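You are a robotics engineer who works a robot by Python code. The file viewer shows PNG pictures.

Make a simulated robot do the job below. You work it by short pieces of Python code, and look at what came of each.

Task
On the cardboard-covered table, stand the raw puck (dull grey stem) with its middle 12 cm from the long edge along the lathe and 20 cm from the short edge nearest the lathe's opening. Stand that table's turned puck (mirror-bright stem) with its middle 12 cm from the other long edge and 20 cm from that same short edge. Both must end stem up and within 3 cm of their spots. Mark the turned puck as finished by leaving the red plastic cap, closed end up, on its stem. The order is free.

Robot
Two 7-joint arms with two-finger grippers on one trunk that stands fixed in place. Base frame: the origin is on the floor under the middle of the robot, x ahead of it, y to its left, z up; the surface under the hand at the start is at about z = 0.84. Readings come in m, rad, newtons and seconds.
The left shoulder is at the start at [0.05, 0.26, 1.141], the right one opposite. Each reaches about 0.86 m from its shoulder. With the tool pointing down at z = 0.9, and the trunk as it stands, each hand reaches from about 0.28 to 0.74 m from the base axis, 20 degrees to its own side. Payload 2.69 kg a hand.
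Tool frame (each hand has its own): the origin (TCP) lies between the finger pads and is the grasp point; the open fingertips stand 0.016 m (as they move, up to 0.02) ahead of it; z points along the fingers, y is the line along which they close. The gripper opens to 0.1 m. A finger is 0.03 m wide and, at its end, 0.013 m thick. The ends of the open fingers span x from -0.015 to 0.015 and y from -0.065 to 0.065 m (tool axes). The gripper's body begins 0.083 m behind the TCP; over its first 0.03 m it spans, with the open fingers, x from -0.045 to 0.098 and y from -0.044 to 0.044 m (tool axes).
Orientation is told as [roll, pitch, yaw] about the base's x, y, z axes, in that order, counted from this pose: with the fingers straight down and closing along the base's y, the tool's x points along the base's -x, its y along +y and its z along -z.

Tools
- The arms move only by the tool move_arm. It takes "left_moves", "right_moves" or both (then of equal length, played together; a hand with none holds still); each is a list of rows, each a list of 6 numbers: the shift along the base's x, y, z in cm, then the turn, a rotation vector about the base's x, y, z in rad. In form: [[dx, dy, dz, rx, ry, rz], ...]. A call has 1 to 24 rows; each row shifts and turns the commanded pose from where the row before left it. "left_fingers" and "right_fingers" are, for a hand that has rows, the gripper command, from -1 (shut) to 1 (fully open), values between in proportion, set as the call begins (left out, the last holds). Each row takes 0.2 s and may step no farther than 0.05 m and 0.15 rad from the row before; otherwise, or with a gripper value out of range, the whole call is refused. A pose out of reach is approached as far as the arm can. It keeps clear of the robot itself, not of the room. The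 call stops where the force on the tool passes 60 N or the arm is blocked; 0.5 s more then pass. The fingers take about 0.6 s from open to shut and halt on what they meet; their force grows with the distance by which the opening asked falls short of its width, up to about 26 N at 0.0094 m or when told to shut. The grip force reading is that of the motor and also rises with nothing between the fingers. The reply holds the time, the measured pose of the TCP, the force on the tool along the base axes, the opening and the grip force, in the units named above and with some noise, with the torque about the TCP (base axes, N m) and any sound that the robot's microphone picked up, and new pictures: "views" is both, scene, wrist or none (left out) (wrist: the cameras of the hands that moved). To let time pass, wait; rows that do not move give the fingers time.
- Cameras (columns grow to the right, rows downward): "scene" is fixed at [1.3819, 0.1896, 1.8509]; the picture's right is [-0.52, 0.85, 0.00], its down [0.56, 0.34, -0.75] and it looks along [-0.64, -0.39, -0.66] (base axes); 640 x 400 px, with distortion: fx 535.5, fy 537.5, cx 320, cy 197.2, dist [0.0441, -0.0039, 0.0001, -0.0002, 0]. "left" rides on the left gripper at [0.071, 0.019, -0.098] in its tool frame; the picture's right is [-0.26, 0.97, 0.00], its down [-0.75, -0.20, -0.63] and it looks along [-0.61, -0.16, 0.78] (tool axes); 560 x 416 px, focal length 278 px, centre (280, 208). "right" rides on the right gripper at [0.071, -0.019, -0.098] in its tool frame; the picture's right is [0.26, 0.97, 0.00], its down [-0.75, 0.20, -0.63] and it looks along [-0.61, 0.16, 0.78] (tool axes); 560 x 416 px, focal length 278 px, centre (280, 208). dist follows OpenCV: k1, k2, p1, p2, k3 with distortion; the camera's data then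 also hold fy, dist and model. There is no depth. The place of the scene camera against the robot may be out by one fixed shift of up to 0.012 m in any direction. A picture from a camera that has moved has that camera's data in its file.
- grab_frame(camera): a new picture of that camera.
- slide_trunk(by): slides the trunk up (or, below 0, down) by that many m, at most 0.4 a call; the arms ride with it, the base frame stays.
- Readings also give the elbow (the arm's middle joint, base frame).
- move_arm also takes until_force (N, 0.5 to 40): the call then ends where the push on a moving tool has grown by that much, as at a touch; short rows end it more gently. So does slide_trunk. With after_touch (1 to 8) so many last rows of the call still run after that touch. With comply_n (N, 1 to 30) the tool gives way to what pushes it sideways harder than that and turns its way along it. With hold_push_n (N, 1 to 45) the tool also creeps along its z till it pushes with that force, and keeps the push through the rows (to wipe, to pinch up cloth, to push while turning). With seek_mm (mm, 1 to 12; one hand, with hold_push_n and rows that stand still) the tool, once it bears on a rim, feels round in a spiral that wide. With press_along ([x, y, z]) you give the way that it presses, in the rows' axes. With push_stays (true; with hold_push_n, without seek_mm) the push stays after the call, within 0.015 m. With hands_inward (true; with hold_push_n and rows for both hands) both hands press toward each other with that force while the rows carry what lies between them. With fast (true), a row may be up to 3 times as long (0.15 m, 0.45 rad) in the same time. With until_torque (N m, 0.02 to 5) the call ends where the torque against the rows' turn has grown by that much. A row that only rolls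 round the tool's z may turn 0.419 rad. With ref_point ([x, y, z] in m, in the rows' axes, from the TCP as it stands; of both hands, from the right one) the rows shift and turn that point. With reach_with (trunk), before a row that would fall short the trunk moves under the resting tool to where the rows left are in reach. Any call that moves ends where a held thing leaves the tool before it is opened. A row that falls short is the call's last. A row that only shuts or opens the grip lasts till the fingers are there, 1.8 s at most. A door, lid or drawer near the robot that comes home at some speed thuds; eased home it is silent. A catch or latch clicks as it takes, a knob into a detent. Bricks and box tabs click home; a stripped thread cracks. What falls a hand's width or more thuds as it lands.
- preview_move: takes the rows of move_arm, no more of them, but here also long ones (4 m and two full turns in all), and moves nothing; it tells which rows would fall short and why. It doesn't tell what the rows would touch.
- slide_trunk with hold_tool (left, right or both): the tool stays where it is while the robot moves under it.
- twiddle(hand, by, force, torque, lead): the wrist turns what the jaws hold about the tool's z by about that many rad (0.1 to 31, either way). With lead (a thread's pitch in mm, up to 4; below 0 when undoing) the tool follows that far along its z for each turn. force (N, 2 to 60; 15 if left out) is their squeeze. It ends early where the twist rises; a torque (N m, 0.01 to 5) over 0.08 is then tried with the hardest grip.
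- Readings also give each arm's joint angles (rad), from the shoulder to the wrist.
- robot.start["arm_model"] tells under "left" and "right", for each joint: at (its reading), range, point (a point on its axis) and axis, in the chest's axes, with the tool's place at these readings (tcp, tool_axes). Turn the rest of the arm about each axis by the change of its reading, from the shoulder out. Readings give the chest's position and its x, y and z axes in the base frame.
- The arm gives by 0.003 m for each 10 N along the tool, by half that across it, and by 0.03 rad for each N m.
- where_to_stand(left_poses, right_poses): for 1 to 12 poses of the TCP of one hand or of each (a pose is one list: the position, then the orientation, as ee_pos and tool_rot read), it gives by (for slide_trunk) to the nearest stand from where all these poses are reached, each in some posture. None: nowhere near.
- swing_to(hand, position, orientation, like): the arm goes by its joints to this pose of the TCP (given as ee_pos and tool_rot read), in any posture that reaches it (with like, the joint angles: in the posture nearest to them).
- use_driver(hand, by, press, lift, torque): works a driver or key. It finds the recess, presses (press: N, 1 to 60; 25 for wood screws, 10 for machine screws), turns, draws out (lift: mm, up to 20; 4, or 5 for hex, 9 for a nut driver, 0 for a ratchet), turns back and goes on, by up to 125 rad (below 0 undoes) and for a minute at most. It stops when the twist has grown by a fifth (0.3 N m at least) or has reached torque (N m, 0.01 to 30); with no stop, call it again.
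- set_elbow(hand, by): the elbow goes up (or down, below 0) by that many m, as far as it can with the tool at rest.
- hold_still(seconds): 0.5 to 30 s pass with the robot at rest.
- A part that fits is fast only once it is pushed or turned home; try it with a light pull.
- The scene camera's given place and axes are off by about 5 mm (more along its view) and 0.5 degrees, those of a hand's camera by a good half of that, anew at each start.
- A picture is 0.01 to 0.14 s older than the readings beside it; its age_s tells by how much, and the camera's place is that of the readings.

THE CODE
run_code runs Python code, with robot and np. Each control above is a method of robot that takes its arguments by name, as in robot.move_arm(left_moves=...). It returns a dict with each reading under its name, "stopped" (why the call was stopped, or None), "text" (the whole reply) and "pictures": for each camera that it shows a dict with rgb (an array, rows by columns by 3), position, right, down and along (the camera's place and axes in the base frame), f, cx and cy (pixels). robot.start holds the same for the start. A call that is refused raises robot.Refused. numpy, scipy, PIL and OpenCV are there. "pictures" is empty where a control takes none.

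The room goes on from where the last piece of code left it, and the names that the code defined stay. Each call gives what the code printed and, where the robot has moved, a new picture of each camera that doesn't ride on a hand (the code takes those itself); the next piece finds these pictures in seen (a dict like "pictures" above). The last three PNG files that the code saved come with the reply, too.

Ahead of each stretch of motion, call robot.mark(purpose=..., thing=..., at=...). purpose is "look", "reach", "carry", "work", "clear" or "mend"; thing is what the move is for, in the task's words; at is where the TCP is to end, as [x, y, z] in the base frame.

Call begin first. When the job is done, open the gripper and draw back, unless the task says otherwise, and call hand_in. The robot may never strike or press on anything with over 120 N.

Request:
begin()

```text
The code runs in /workdir/runs/start0.
time_s: 0.0
left_ee_pos: [0.3733, -0.0532, 1.1681]
left_tool_rot: [-0.001, 0.0, 0.002]
left_ft_force: [0.3, -0.8, -0.2]
left_torque: [0.02, -0.02, 0.01]
left_gripper_width: 0.1001
left_gripper_force: 0.1
left_joint angles: [2.019, 0.042, -1.363, 1.484, -1.131, 1.815, -1.599]
left_elbow: [0.3448, 0.2559, 1.288]
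right_ee_pos: [0.2859, -0.439, 1.1706]
right_tool_rot: [-0.001, 0.0, 0.001]
right_ft_force: [-1.0, 0.1, 0.0]
right_torque: [-0.03, -0.01, 0.05]
right_gripper_width: 0.0999
right_gripper_force: 0.0
right_joint angles: [0.393, 1.843, 0.234, 2.028, -1.019, 1.993, -2.587]
right_elbow: [0.0321, -0.5797, 1.2341]
trunk travel left (down, up): [-0.199, 0.123]
chest position: [0.0012, -0.0005, 1.1409]
chest axes: [[1.0, 0.0002, 0.0], [-0.0002, 1.0, 0.0], [0.0, 0.0, 1.0]]
at 0 s; pictures: scene
```

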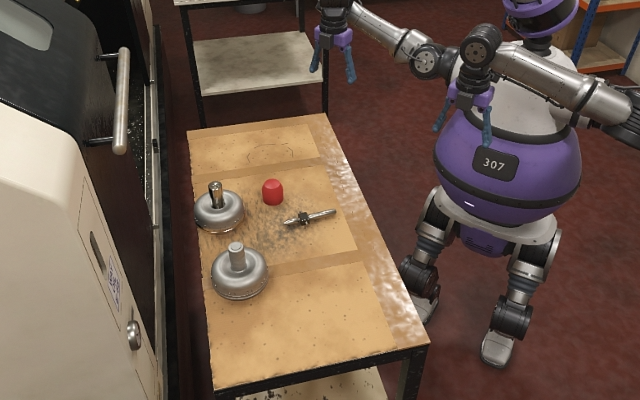

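```python
from PIL import Image
import cv2, json
print(robot.start.keys())
print(robot.start['text'])
print(robot.start['arm_model'])
P={}
for c in ['scene','left','right']:
    r=robot.grab_frame(camera=c)
    p=r['pictures'][c]; P[c]=p
    print(c,{k:(v if k!='rgb' else v.shape) for k,v in p.items()})
    Image.fromarray(p['rgb']).resize((p['rgb'].shape[1]*2,p['rgb'].shape[0]*2),Image.LANCZOS).save(f'{c}0.png')
```

```text
dict_keys(['stopped', 'text', 'time_s', 'left_ee_pos', 'left_tool_rot', 'left_ft_force', 'left_torque', 'left_gripper_width', 'left_gripper_force', 'left_joint angles', 'left_elbow', 'right_ee_pos', 'right_tool_rot', 'right_ft_force', 'right_torque', 'right_gripper_width', 'right_gripper_force', 'right_joint angles', 'right_elbow', 'trunk travel left (down, up)', 'chest position', 'chest axes', 'pictures', 'arm_model'])
time_s: 0.0
left_ee_pos: [0.3733, -0.0532, 1.1681]
left_tool_rot: [-0.001, 0.0, 0.002]
left_ft_force: [0.3, -0.8, -0.2]
left_torque: [0.02, -0.02, 0.01]
left_gripper_width: 0.1001
left_gripper_force: 0.1
left_joint angles: [2.019, 0.042, -1.363, 1.484, -1.131, 1.815, -1.599]
left_elbow: [0.3448, 0.2559, 1.288]
right_ee_pos: [0.2859, -0.439, 1.1706]
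right_tool_rot: [-0.001, 0.0, 0.001]
right_ft_force: [-1.0, 0.1, 0.0]
right_torque: [-0.03, -0.01, 0.05]
right_gripper_width: 0.0999
right_gripper_force: 0.0
right_joint angles: [0.393, 1.843, 0.234, 2.028, -1.019, 1.993, -2.587]
right_elbow: [0.0321, -0.5797, 1.2341]
trunk travel left (down, up): [-0.199, 0.123]
chest position: [0.0012, -0.0005, 1.1409]
chest axes: [[1.0, 0.0002, 0.0], [-0.0002, 1.0, 0.0], [0.0, 0.0, 1.0]]
{'left': {'at': [2.01882, 0.04276, -1.36258, 1.48301, -1.13097, 1.81427, -1.5982], 'range': [[-1.15192, 2.96706], [-0.40143, 2.56563], [-2.56563, 2.56563], [0.03491, 2.51327], [-2.86234, 2.86234], [-2.00713, 2.00713], [-3.00197, 3.00197]], 'point': [[0.05, 0.1914, 0.0], [0.05, 0.26, 0.0], [0.1391, 0.2642, 0.0429], [0.3461, 0.2545, 0.1469], [0.3669, 0.1578, 0.1799], [0.3729, -0.0533, 0.2325], [0.3729, -0.0533, 0.1775]], 'axis': [[0.0, -1.0, 0.0], [-0.4332, 0.0, 0.9013], [-0.9005, -0.0427, -0.4328], [0.4319, -0.2065, -0.878], [-0.0272, 0.97, -0.2415], [0.9996, 0.0281, 0.0002], [-0.0002, 0.0003, 1.0]], 'slides': [False, False, False, False, False, False, False], 'tcp': [0.3729, -0.0534, 0.0275], 'tool_axes': [[-1.0, -0.0008, -0.0002], [-0.0008, 1.0, -0.0003], [0.0002, -0.0003, -1.0]]}, 'right': {'at': [0.392, 1.84237, 0.23475, 2.02825, -1.0191, 1.99282, -2.58588], 'range': [[-1.15192, 2.96706], [-0.40143, 2.56563], [-2.56563, 2.56563], [0.03491, 2.51327], [-2.86234, 2.86234], [-2.00713, 2.00713], [-3.00197, 3.00197]], 'point': [[0.05, -0.1914, 0.0], [0.05, -0.26, 0.0], [0.0399, -0.3554, 0.0245], [0.0325, -0.5767, 0.0934], [0.1171, -0.5441, 0.1449], [0.2858, -0.4393, 0.234], [0.2858, -0.4393, 0.179]], 'axis': [[0.0, -1.0, 0.0], [-0.9241, 0.0, -0.382], [-0.1025, -0.9634, 0.2479], [-0.5729, 0.2609, 0.777], [0.7749, 0.4814, 0.4096], [-0.5278, 0.8494, 0.0003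], [-0.0001, 0.0002, -1.0]], 'slides': [False, False, False, False, False, False, False], 'tcp': [0.2857, -0.4393, 0.029], 'tool_axes': [[-1.0, -0.0002, 0.0001], [-0.0002, 1.0, 0.0002], [-0.0001, 0.0002, -1.0]]}}
scene {'position': array([1.3819, 0.1896, 1.8509]), 'right': array([-0.52  ,  0.8542,  0.    ]), 'down': array([ 0.5625,  0.3424, -0.7526]), 'along': array([-0.6428, -0.3913, -0.6585]), 'f': 535.5, 'cx': 320.0, 'cy': 197.2, 'fy': 537.5, 'dist': array([ 0.0441, -0.0039,  0.0001, -0.0002,  0.    ]), 'model': 'radial', 'age_s': 0.041, 'rgb': (400, 640, 3)}
left {'position': array([ 0.3036, -0.0357,  1.2661]), 'right': array([2.568e-01, 9.664e-01, 3.000e-04]), 'down': array([ 0.7507, -0.1997,  0.6296]), 'along': array([ 0.6086, -0.1615, -0.7769]), 'f': 277.7, 'cx': 280.0, 'cy': 208.0, 'age_s': 0.026, 'rgb': (416, 560, 3)}
right {'position': array([ 0.2145, -0.4592,  1.2694]), 'right': array([-2.583e-01,  9.661e-01,  1.000e-04]), 'down': array([0.7506, 0.2007, 0.6295]), 'along': array([ 0.608 ,  0.1626, -0.7771]), 'f': 277.7, 'cx': 280.0, 'cy': 208.0, 'age_s': 0.029, 'rgb': (416, 560, 3)}
at 0 s; pictures: scene0.png, left0.png, right0.png
```

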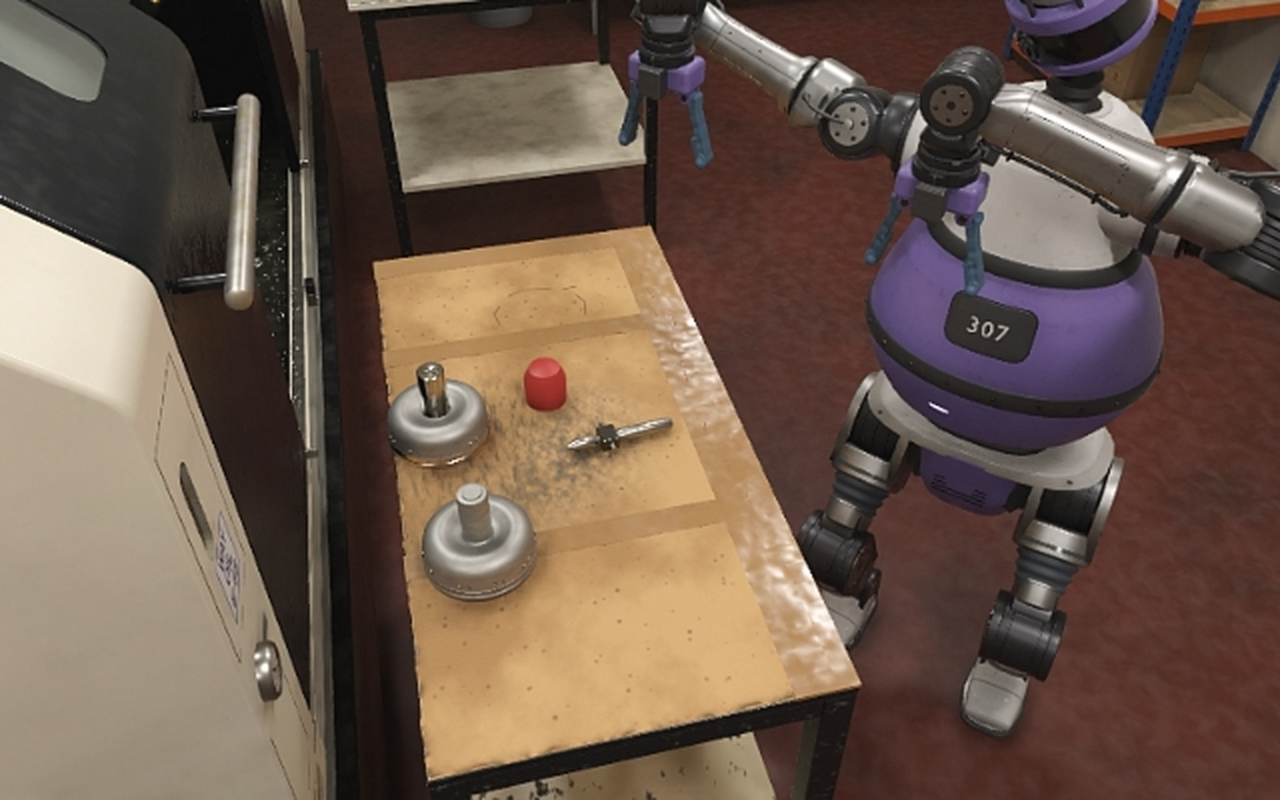

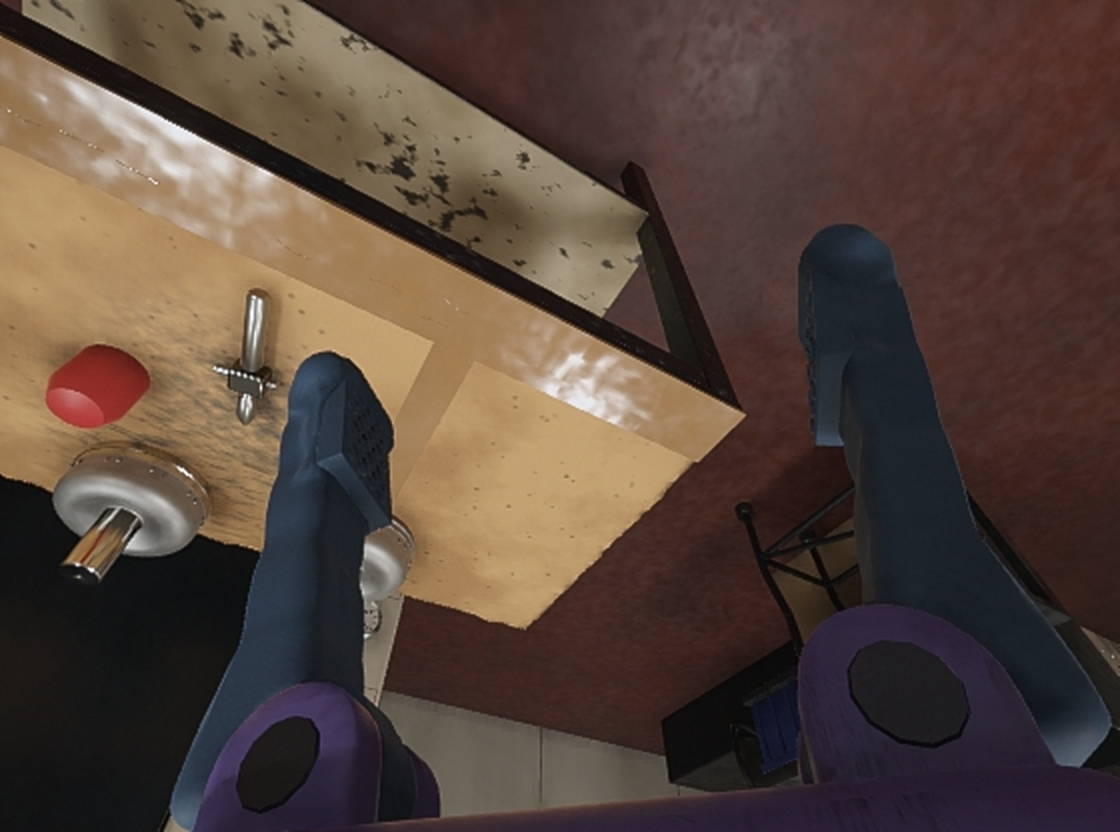

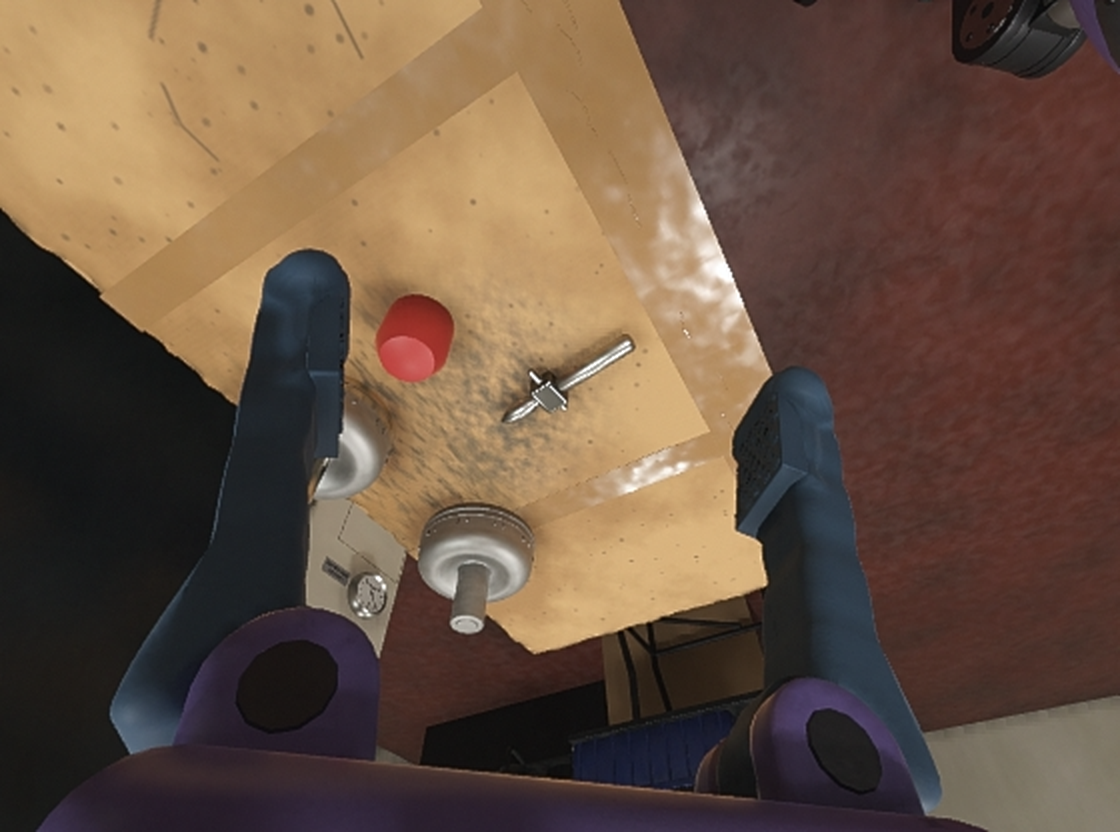

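```python
def ray(p,u,v):
    K=np.array([[p['f'],0,p['cx']],[0,p.get('fy',p['f']),p['cy']],[0,0,1.]])
    d=np.array(p.get('dist',np.zeros(5)),float)
    x,y=cv2.undistortPoints(np.array([[[u,v]]],float),K,d)[0,0]
    r=x*np.array(p['right'])+y*np.array(p['down'])+np.array(p['along'])
    return np.array(p['position']),r/np.linalg.norm(r)
def onz(p,u,v,z):
    o,d=ray(p,u,v); return o+d*(z-o[2])/d[2]
def proj(p,X):
    X=np.atleast_2d(X)-np.array(p['position'])
    C=np.stack([X@p['right'],X@p['down'],X@p['along']],1)
    K=np.array([[p['f'],0,p['cx']],[0,p.get('fy',p['f']),p['cy']],[0,0,1.]])
    d=np.array(p.get('dist',np.zeros(5)),float)
    return cv2.projectPoints(C,np.zeros(3),np.zeros(3),K,d)[0][:,0]
def tri(*obs):
    A=np.zeros((3,3));b=np.zeros(3);R=[]
    for p,u,v in obs:
        o,d=ray(p,u,v);M=np.eye(3)-np.outer(d,d);A+=M;b+=M@o;R.append((o,M))
    X=np.linalg.solve(A,b)
    return X,[round(float(np.linalg.norm(M@(X-o))),4) for o,M in R]
from PIL import ImageDraw
def crop(p,box,s,name,step=10,pts=None,lines=None):
    x0,y0,x1,y1=box
    im=Image.fromarray(p['rgb']).crop(box).resize(((x1-x0)*s,(y1-y0)*s),Image.BICUBIC)
    d=ImageDraw.Draw(im)
    for x in range((x0//step+1)*step,x1,step):
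        X=(x-x0+.5)*s; d.line([X,0,X,8],fill='cyan'); d.text((X+2,8),str(x),fill='cyan')
    for y in range((y0//step+1)*step,y1,step):
        Y=(y-y0+.5)*s; d.line([0,Y,8,Y],fill='cyan'); d.text((10,Y-5),str(y),fill='cyan')
    if pts is not None:
        for u,v in pts:
            X=(u-x0+.5)*s;Y=(v-y0+.5)*s; d.ellipse([X-1,Y-1,X+1,Y+1],fill='lime')
    im.save(name)
def avg(c,n=6):
    ps=[robot.grab_frame(camera=c)['pictures'][c] for i in range(n)]
    p=dict(ps[-1]); p['rgb']=np.mean([q['rgb'].astype(float) for q in ps],0).round().astype(np.uint8); return p
P={c:avg(c) for c in P}
crop(P['scene'],(180,160,350,310),7,'a.png')
crop(P['scene'],(170,90,350,170),7,'b.png')
crop(P['scene'],(190,310,450,400),5,'c.png')
```

```text
at 0 s; pictures: a.png, b.png, c.png
```

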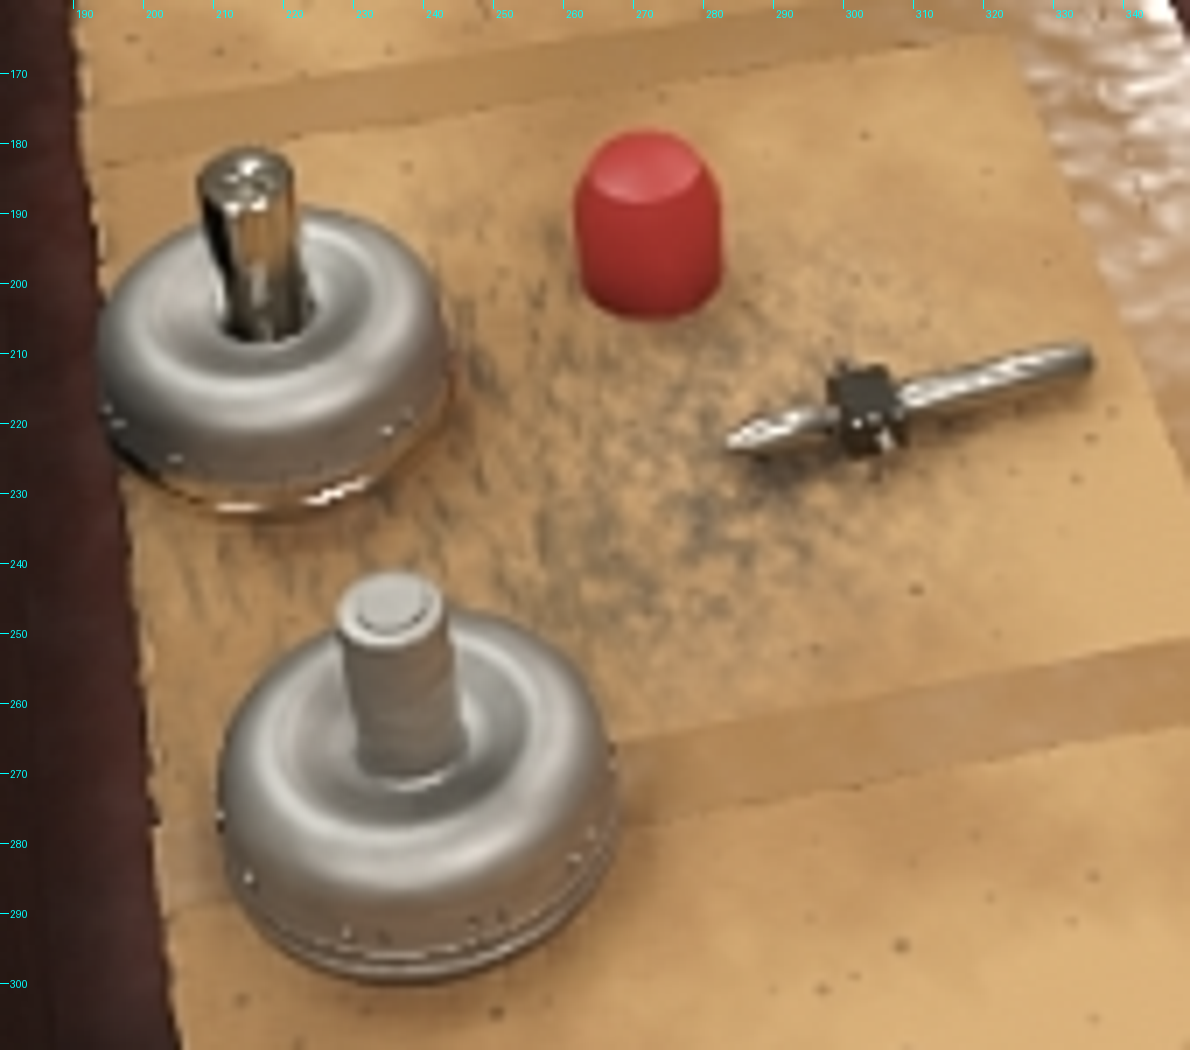

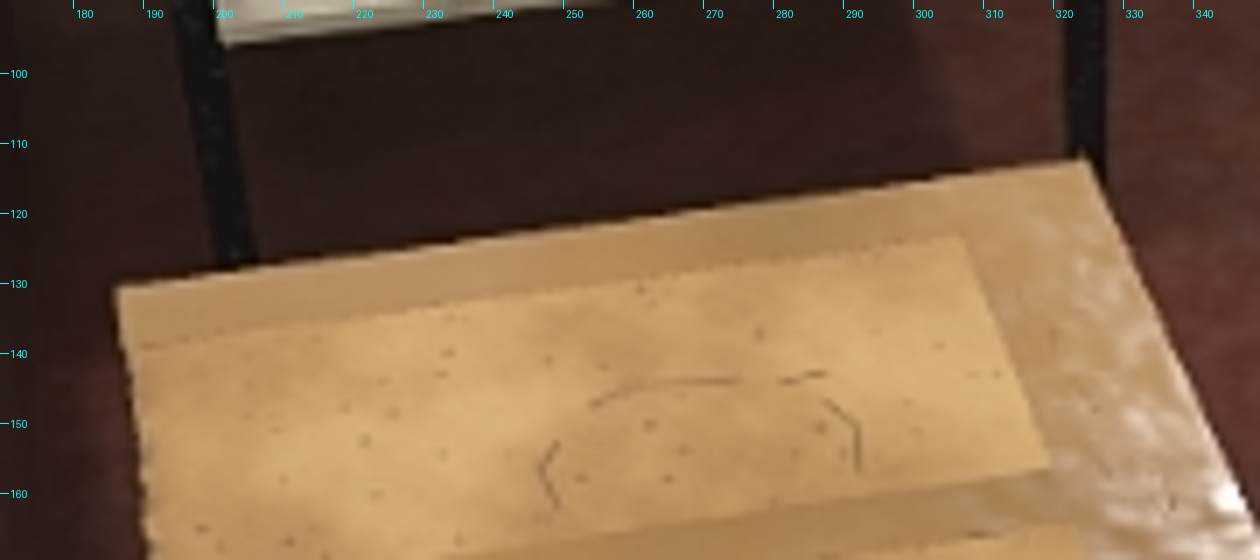

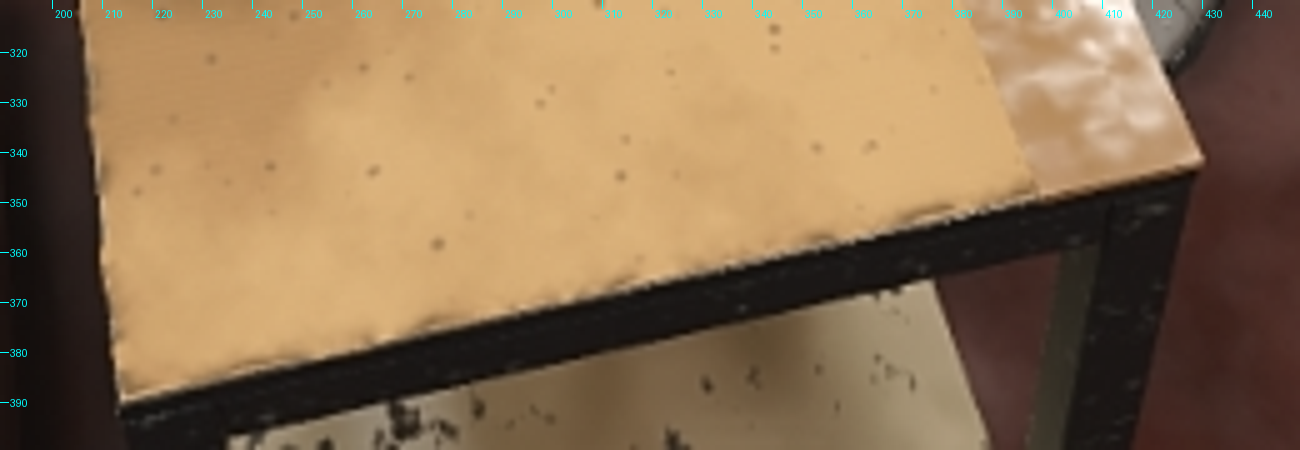

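```python
crop(P['right'],(140,130,380,340),5,'a.png')
crop(P['left'],(0,130,220,310),6,'b.png')
crop(P['left'],(190,150,390,330),5,'c.png')
S=P['scene']
for n,uv in dict(A=(186,130.7),B=(324.8,112.2),C=(430,341.5),D=(213.5,389.5)).items():
    print(n,onz(S,*uv,0.84))
```

```text
A [ 0.34099718 -0.96571199  0.84      ]
B [ 0.00248532 -0.63045415  0.84      ]
C [0.67761834 0.04235106 0.84      ]
D [ 1.01022634 -0.28901412  0.84      ]
at 0 s; pictures: a.png, b.png, c.png
```

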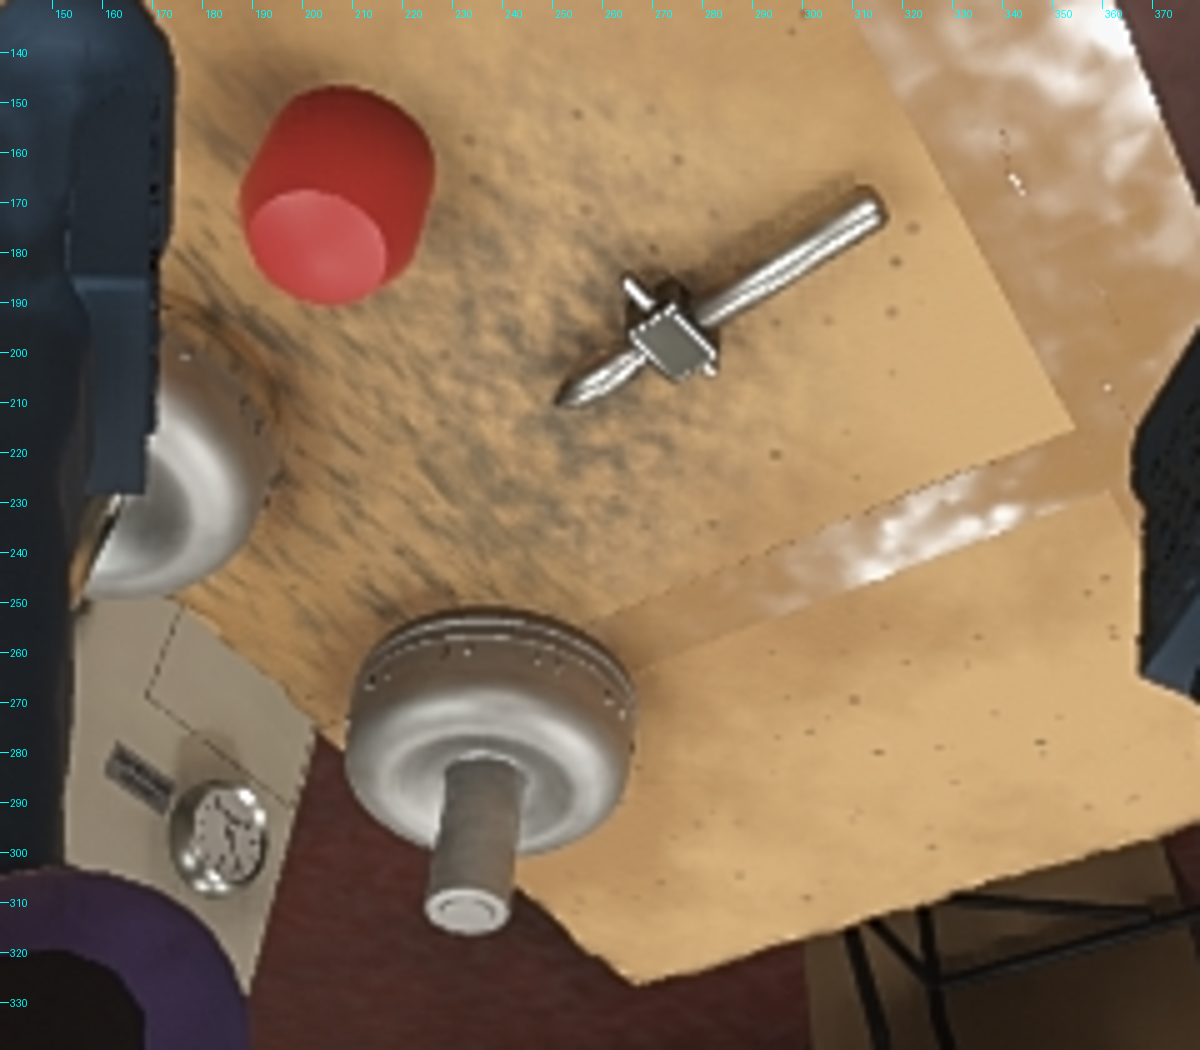

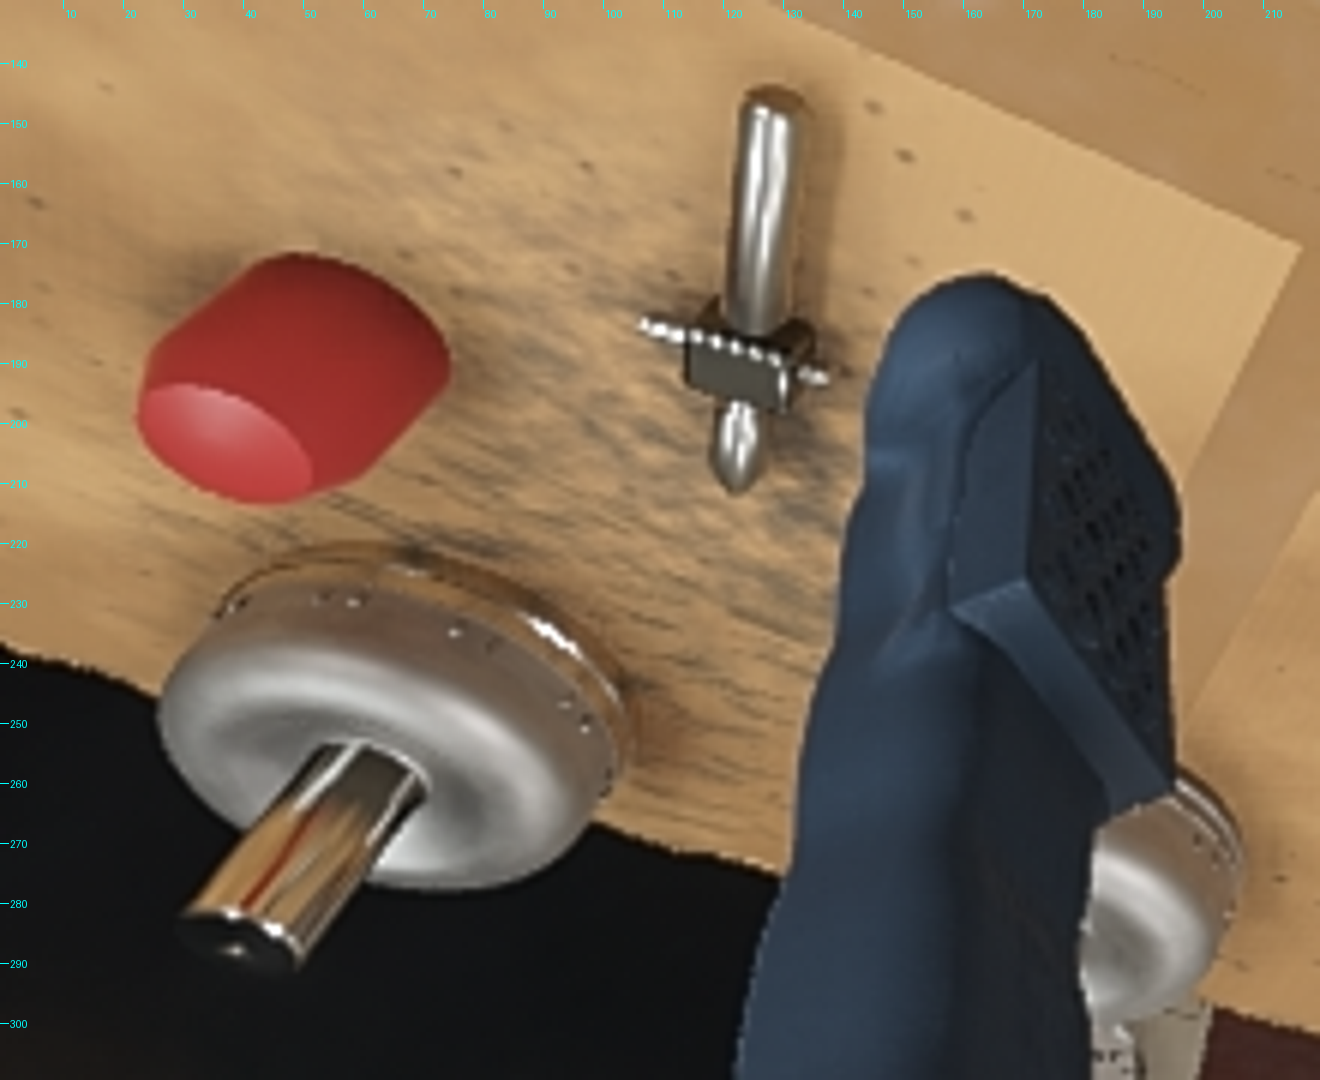

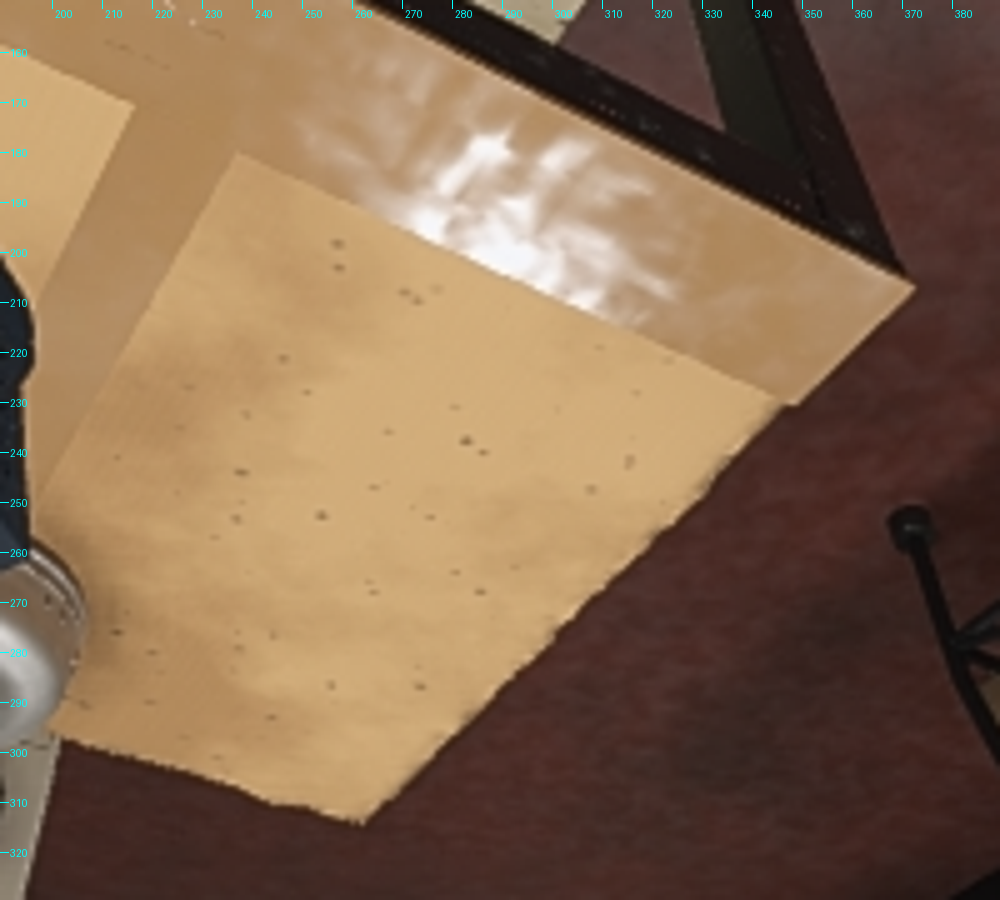

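```python
S,L,R=P['scene'],P['left'],P['right']
pts={
'C':[(S,430,341.5),(L,372.6,207)],
'D':[(S,213.5,389.5),(L,262.3,314.3),(R,266.5,326.5)],
'tape1':[(S,357.5,249.5),(L,216.3,170.3),(R,354.5,215)],
'captop':[(S,271.8,183.3),(L,37.3,203.3),(R,203,178.8)],
'turnedtop':[(S,214.4,185),(L,38.8,287),],
'rawtop':[(S,235.3,246.3),(R,233,311.6)],
'tip':[(S,283,223),(L,122.3,211.5),(R,250.3,210.3)],
'dot1':[(S,277,358.4),(L,273.4,286.8)],
'dot2':[(S,264.3,343.8),(L,255.7,286.6)],
}
for k,o in pts.items(): print(k,*tri(*o))
def ortho(p,z,x0=-0.05,x1=1.05,y0=-1.0,y1=0.1,res=0.001):
    xs=np.arange(x1,x0,-res); ys=np.arange(y1,y0,-res)
    X,Y=np.meshgrid(xs,ys,indexing='ij')
    W=np.stack([X.ravel(),Y.ravel(),np.full(X.size,z)],1)
    Xc=W-p['position']; C=np.stack([Xc@p['right'],Xc@p['down'],Xc@p['along']],1)
    x=C[:,0]/C[:,2];y=C[:,1]/C[:,2]; d=p.get('dist',np.zeros(5)); r2=x*x+y*y
    k=1+d[0]*r2+d[1]*r2*r2
    u=(x*k+2*d[2]*x*y+d[3]*(r2+2*x*x))*p['f']+p['cx']; v=(y*k+d[2]*(r2+2*y*y)+2*d[3]*x*y)*p.get('fy',p['f'])+p['cy']
    u[C[:,2]<=0]=-100
    return cv2.remap(p['rgb'],u.reshape(X.shape).astype(np.float32),v.reshape(X.shape).astype(np.float32),cv2.INTER_CUBIC)
for n,p in zip('abc',(S,L,R)): Image.fromarray(ortho(p,0.84)).save(n+'.png')
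```

```text
C [0.67931429 0.04735451 0.84389691] [0.0046, 0.0046]
D [ 1.01193615 -0.28486127  0.83729343] [0.0052, 0.0084, 0.0037]
tape1 [ 0.52515896 -0.21724833  0.84267046] [0.0043, 0.0062, 0.0033]
captop [ 0.47796582 -0.51418548  0.89846663] [0.0061, 0.0067, 0.0008]
turnedtop [ 0.61619479 -0.59375937  0.95682219] [0.0057, 0.0057]
rawtop [ 0.75485102 -0.41778833  0.95584046] [0.0017, 0.0017]
tip [ 0.55679783 -0.42508284  0.85641116] [0.0059, 0.0072, 0.0018]
dot1 [ 0.88709922 -0.21336045  0.84012837] [0.0055, 0.0055]
dot2 [ 0.87311732 -0.25666238  0.84137975] [0.0056, 0.0056]
at 0 s; pictures: a.png, b.png, c.png
```

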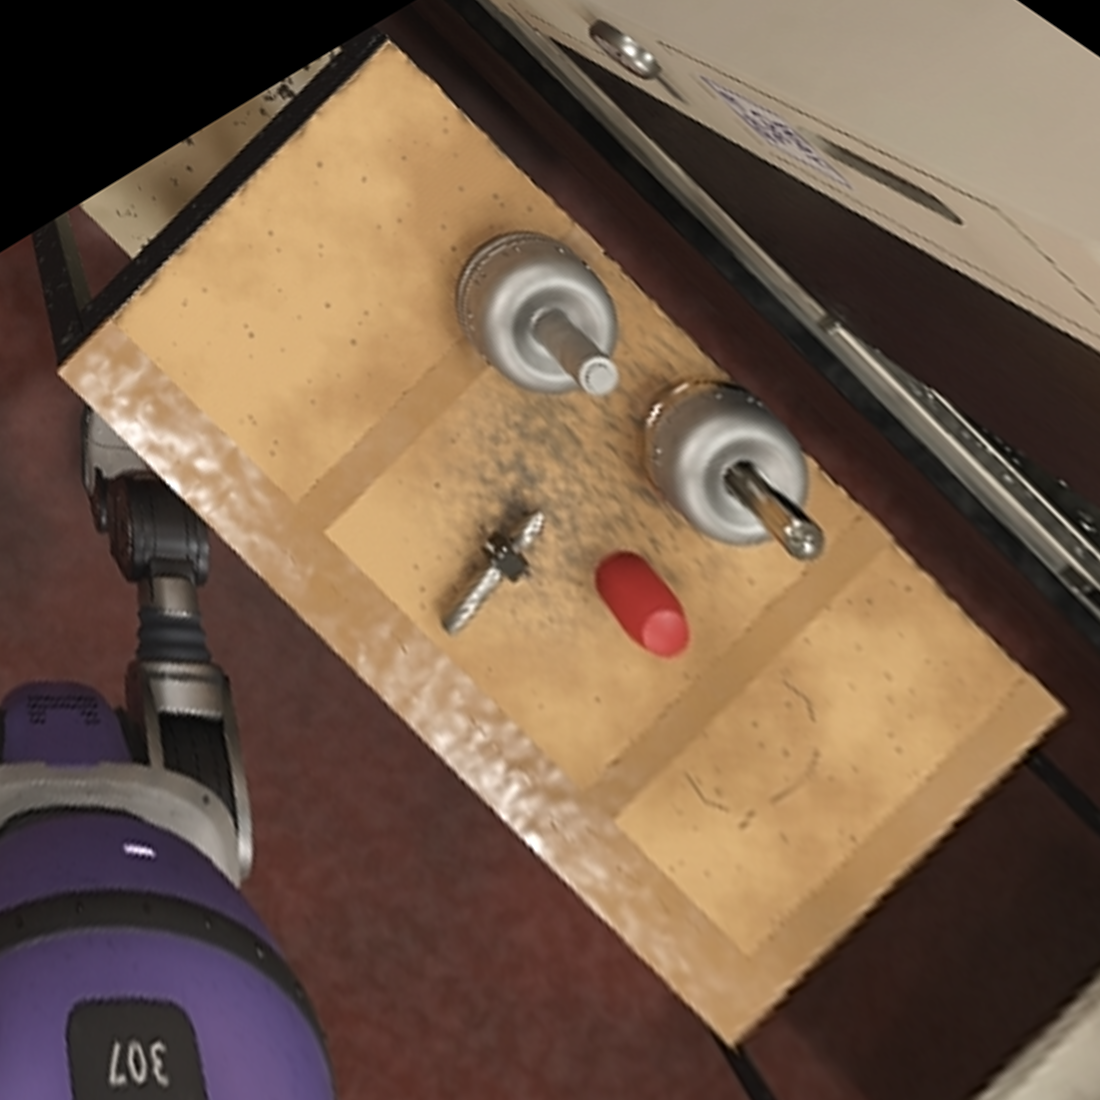

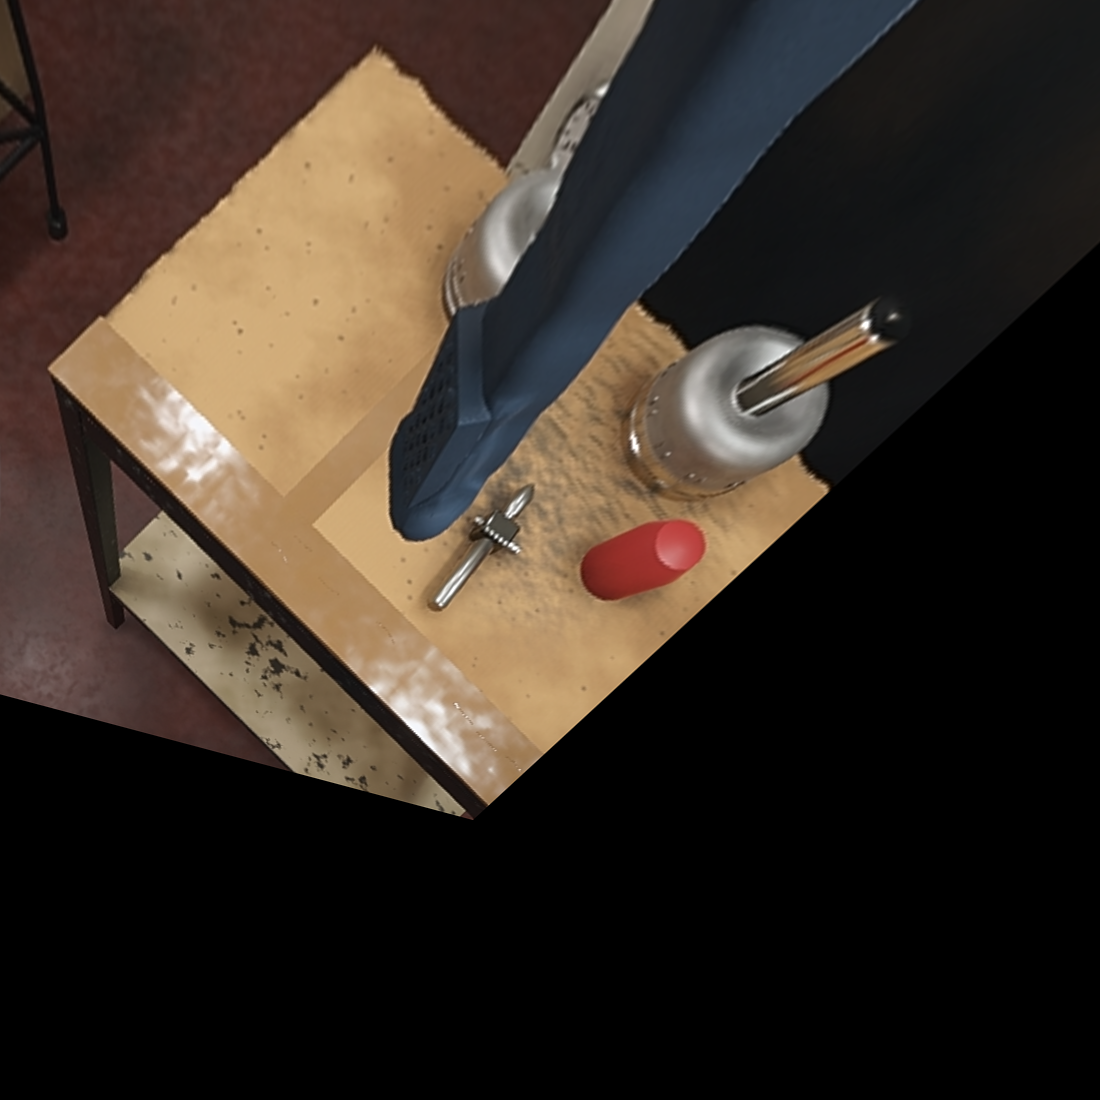

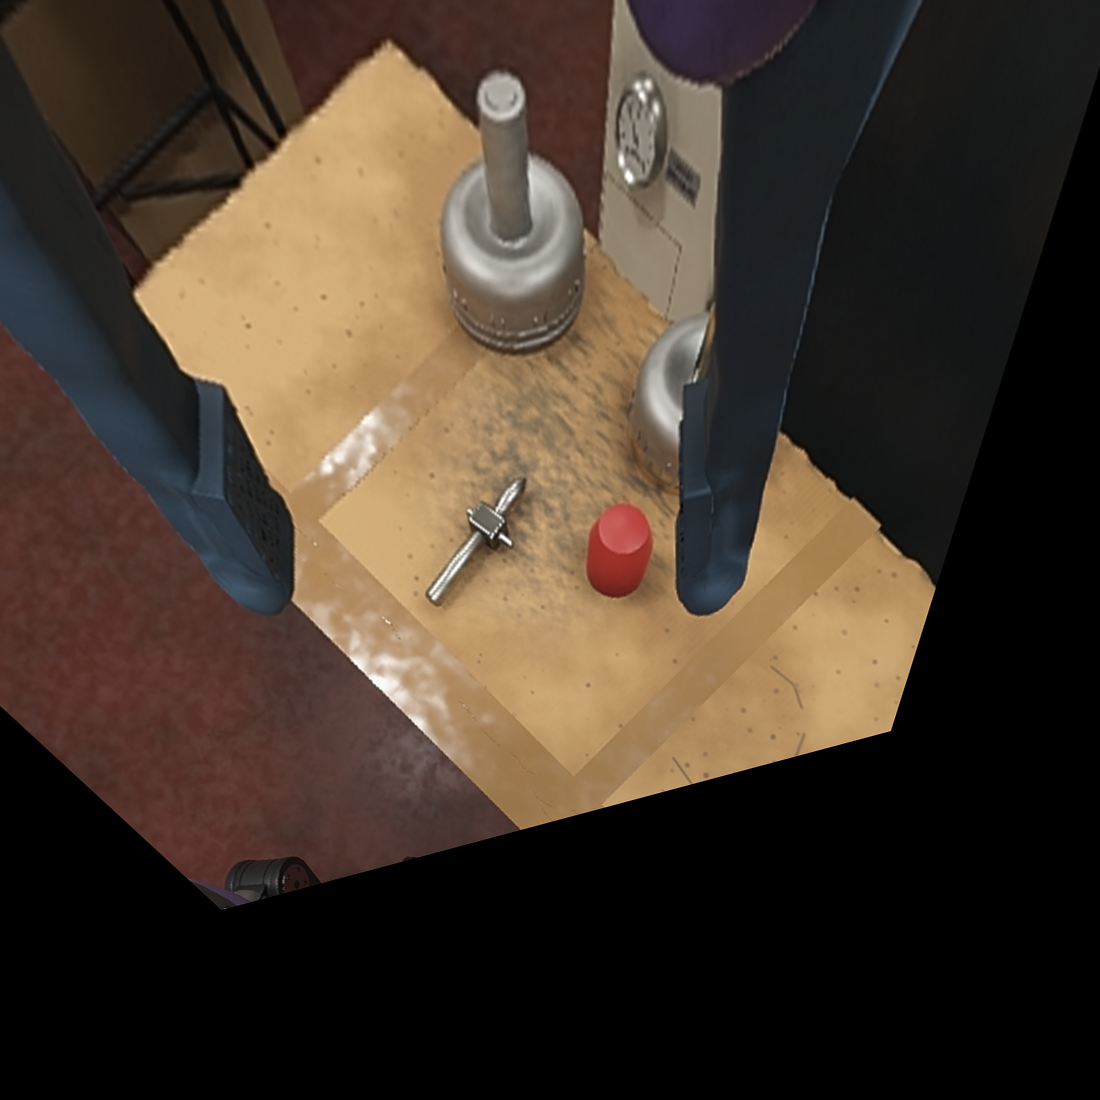

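```python
def gam(p,g=0.55):
    q=dict(p); q['rgb']=(255*(p['rgb']/255.)**g).astype(np.uint8); return q
crop(gam(S),(0,0,240,220),5,'a.png',step=20)
crop(gam(S),(0,0,640,400),2,'b.png',step=20)
crop(gam(R,0.45),(0,0,560,416),2,'c.png',step=20)
```

```text
at 0 s; pictures: a.png, b.png, c.png
```

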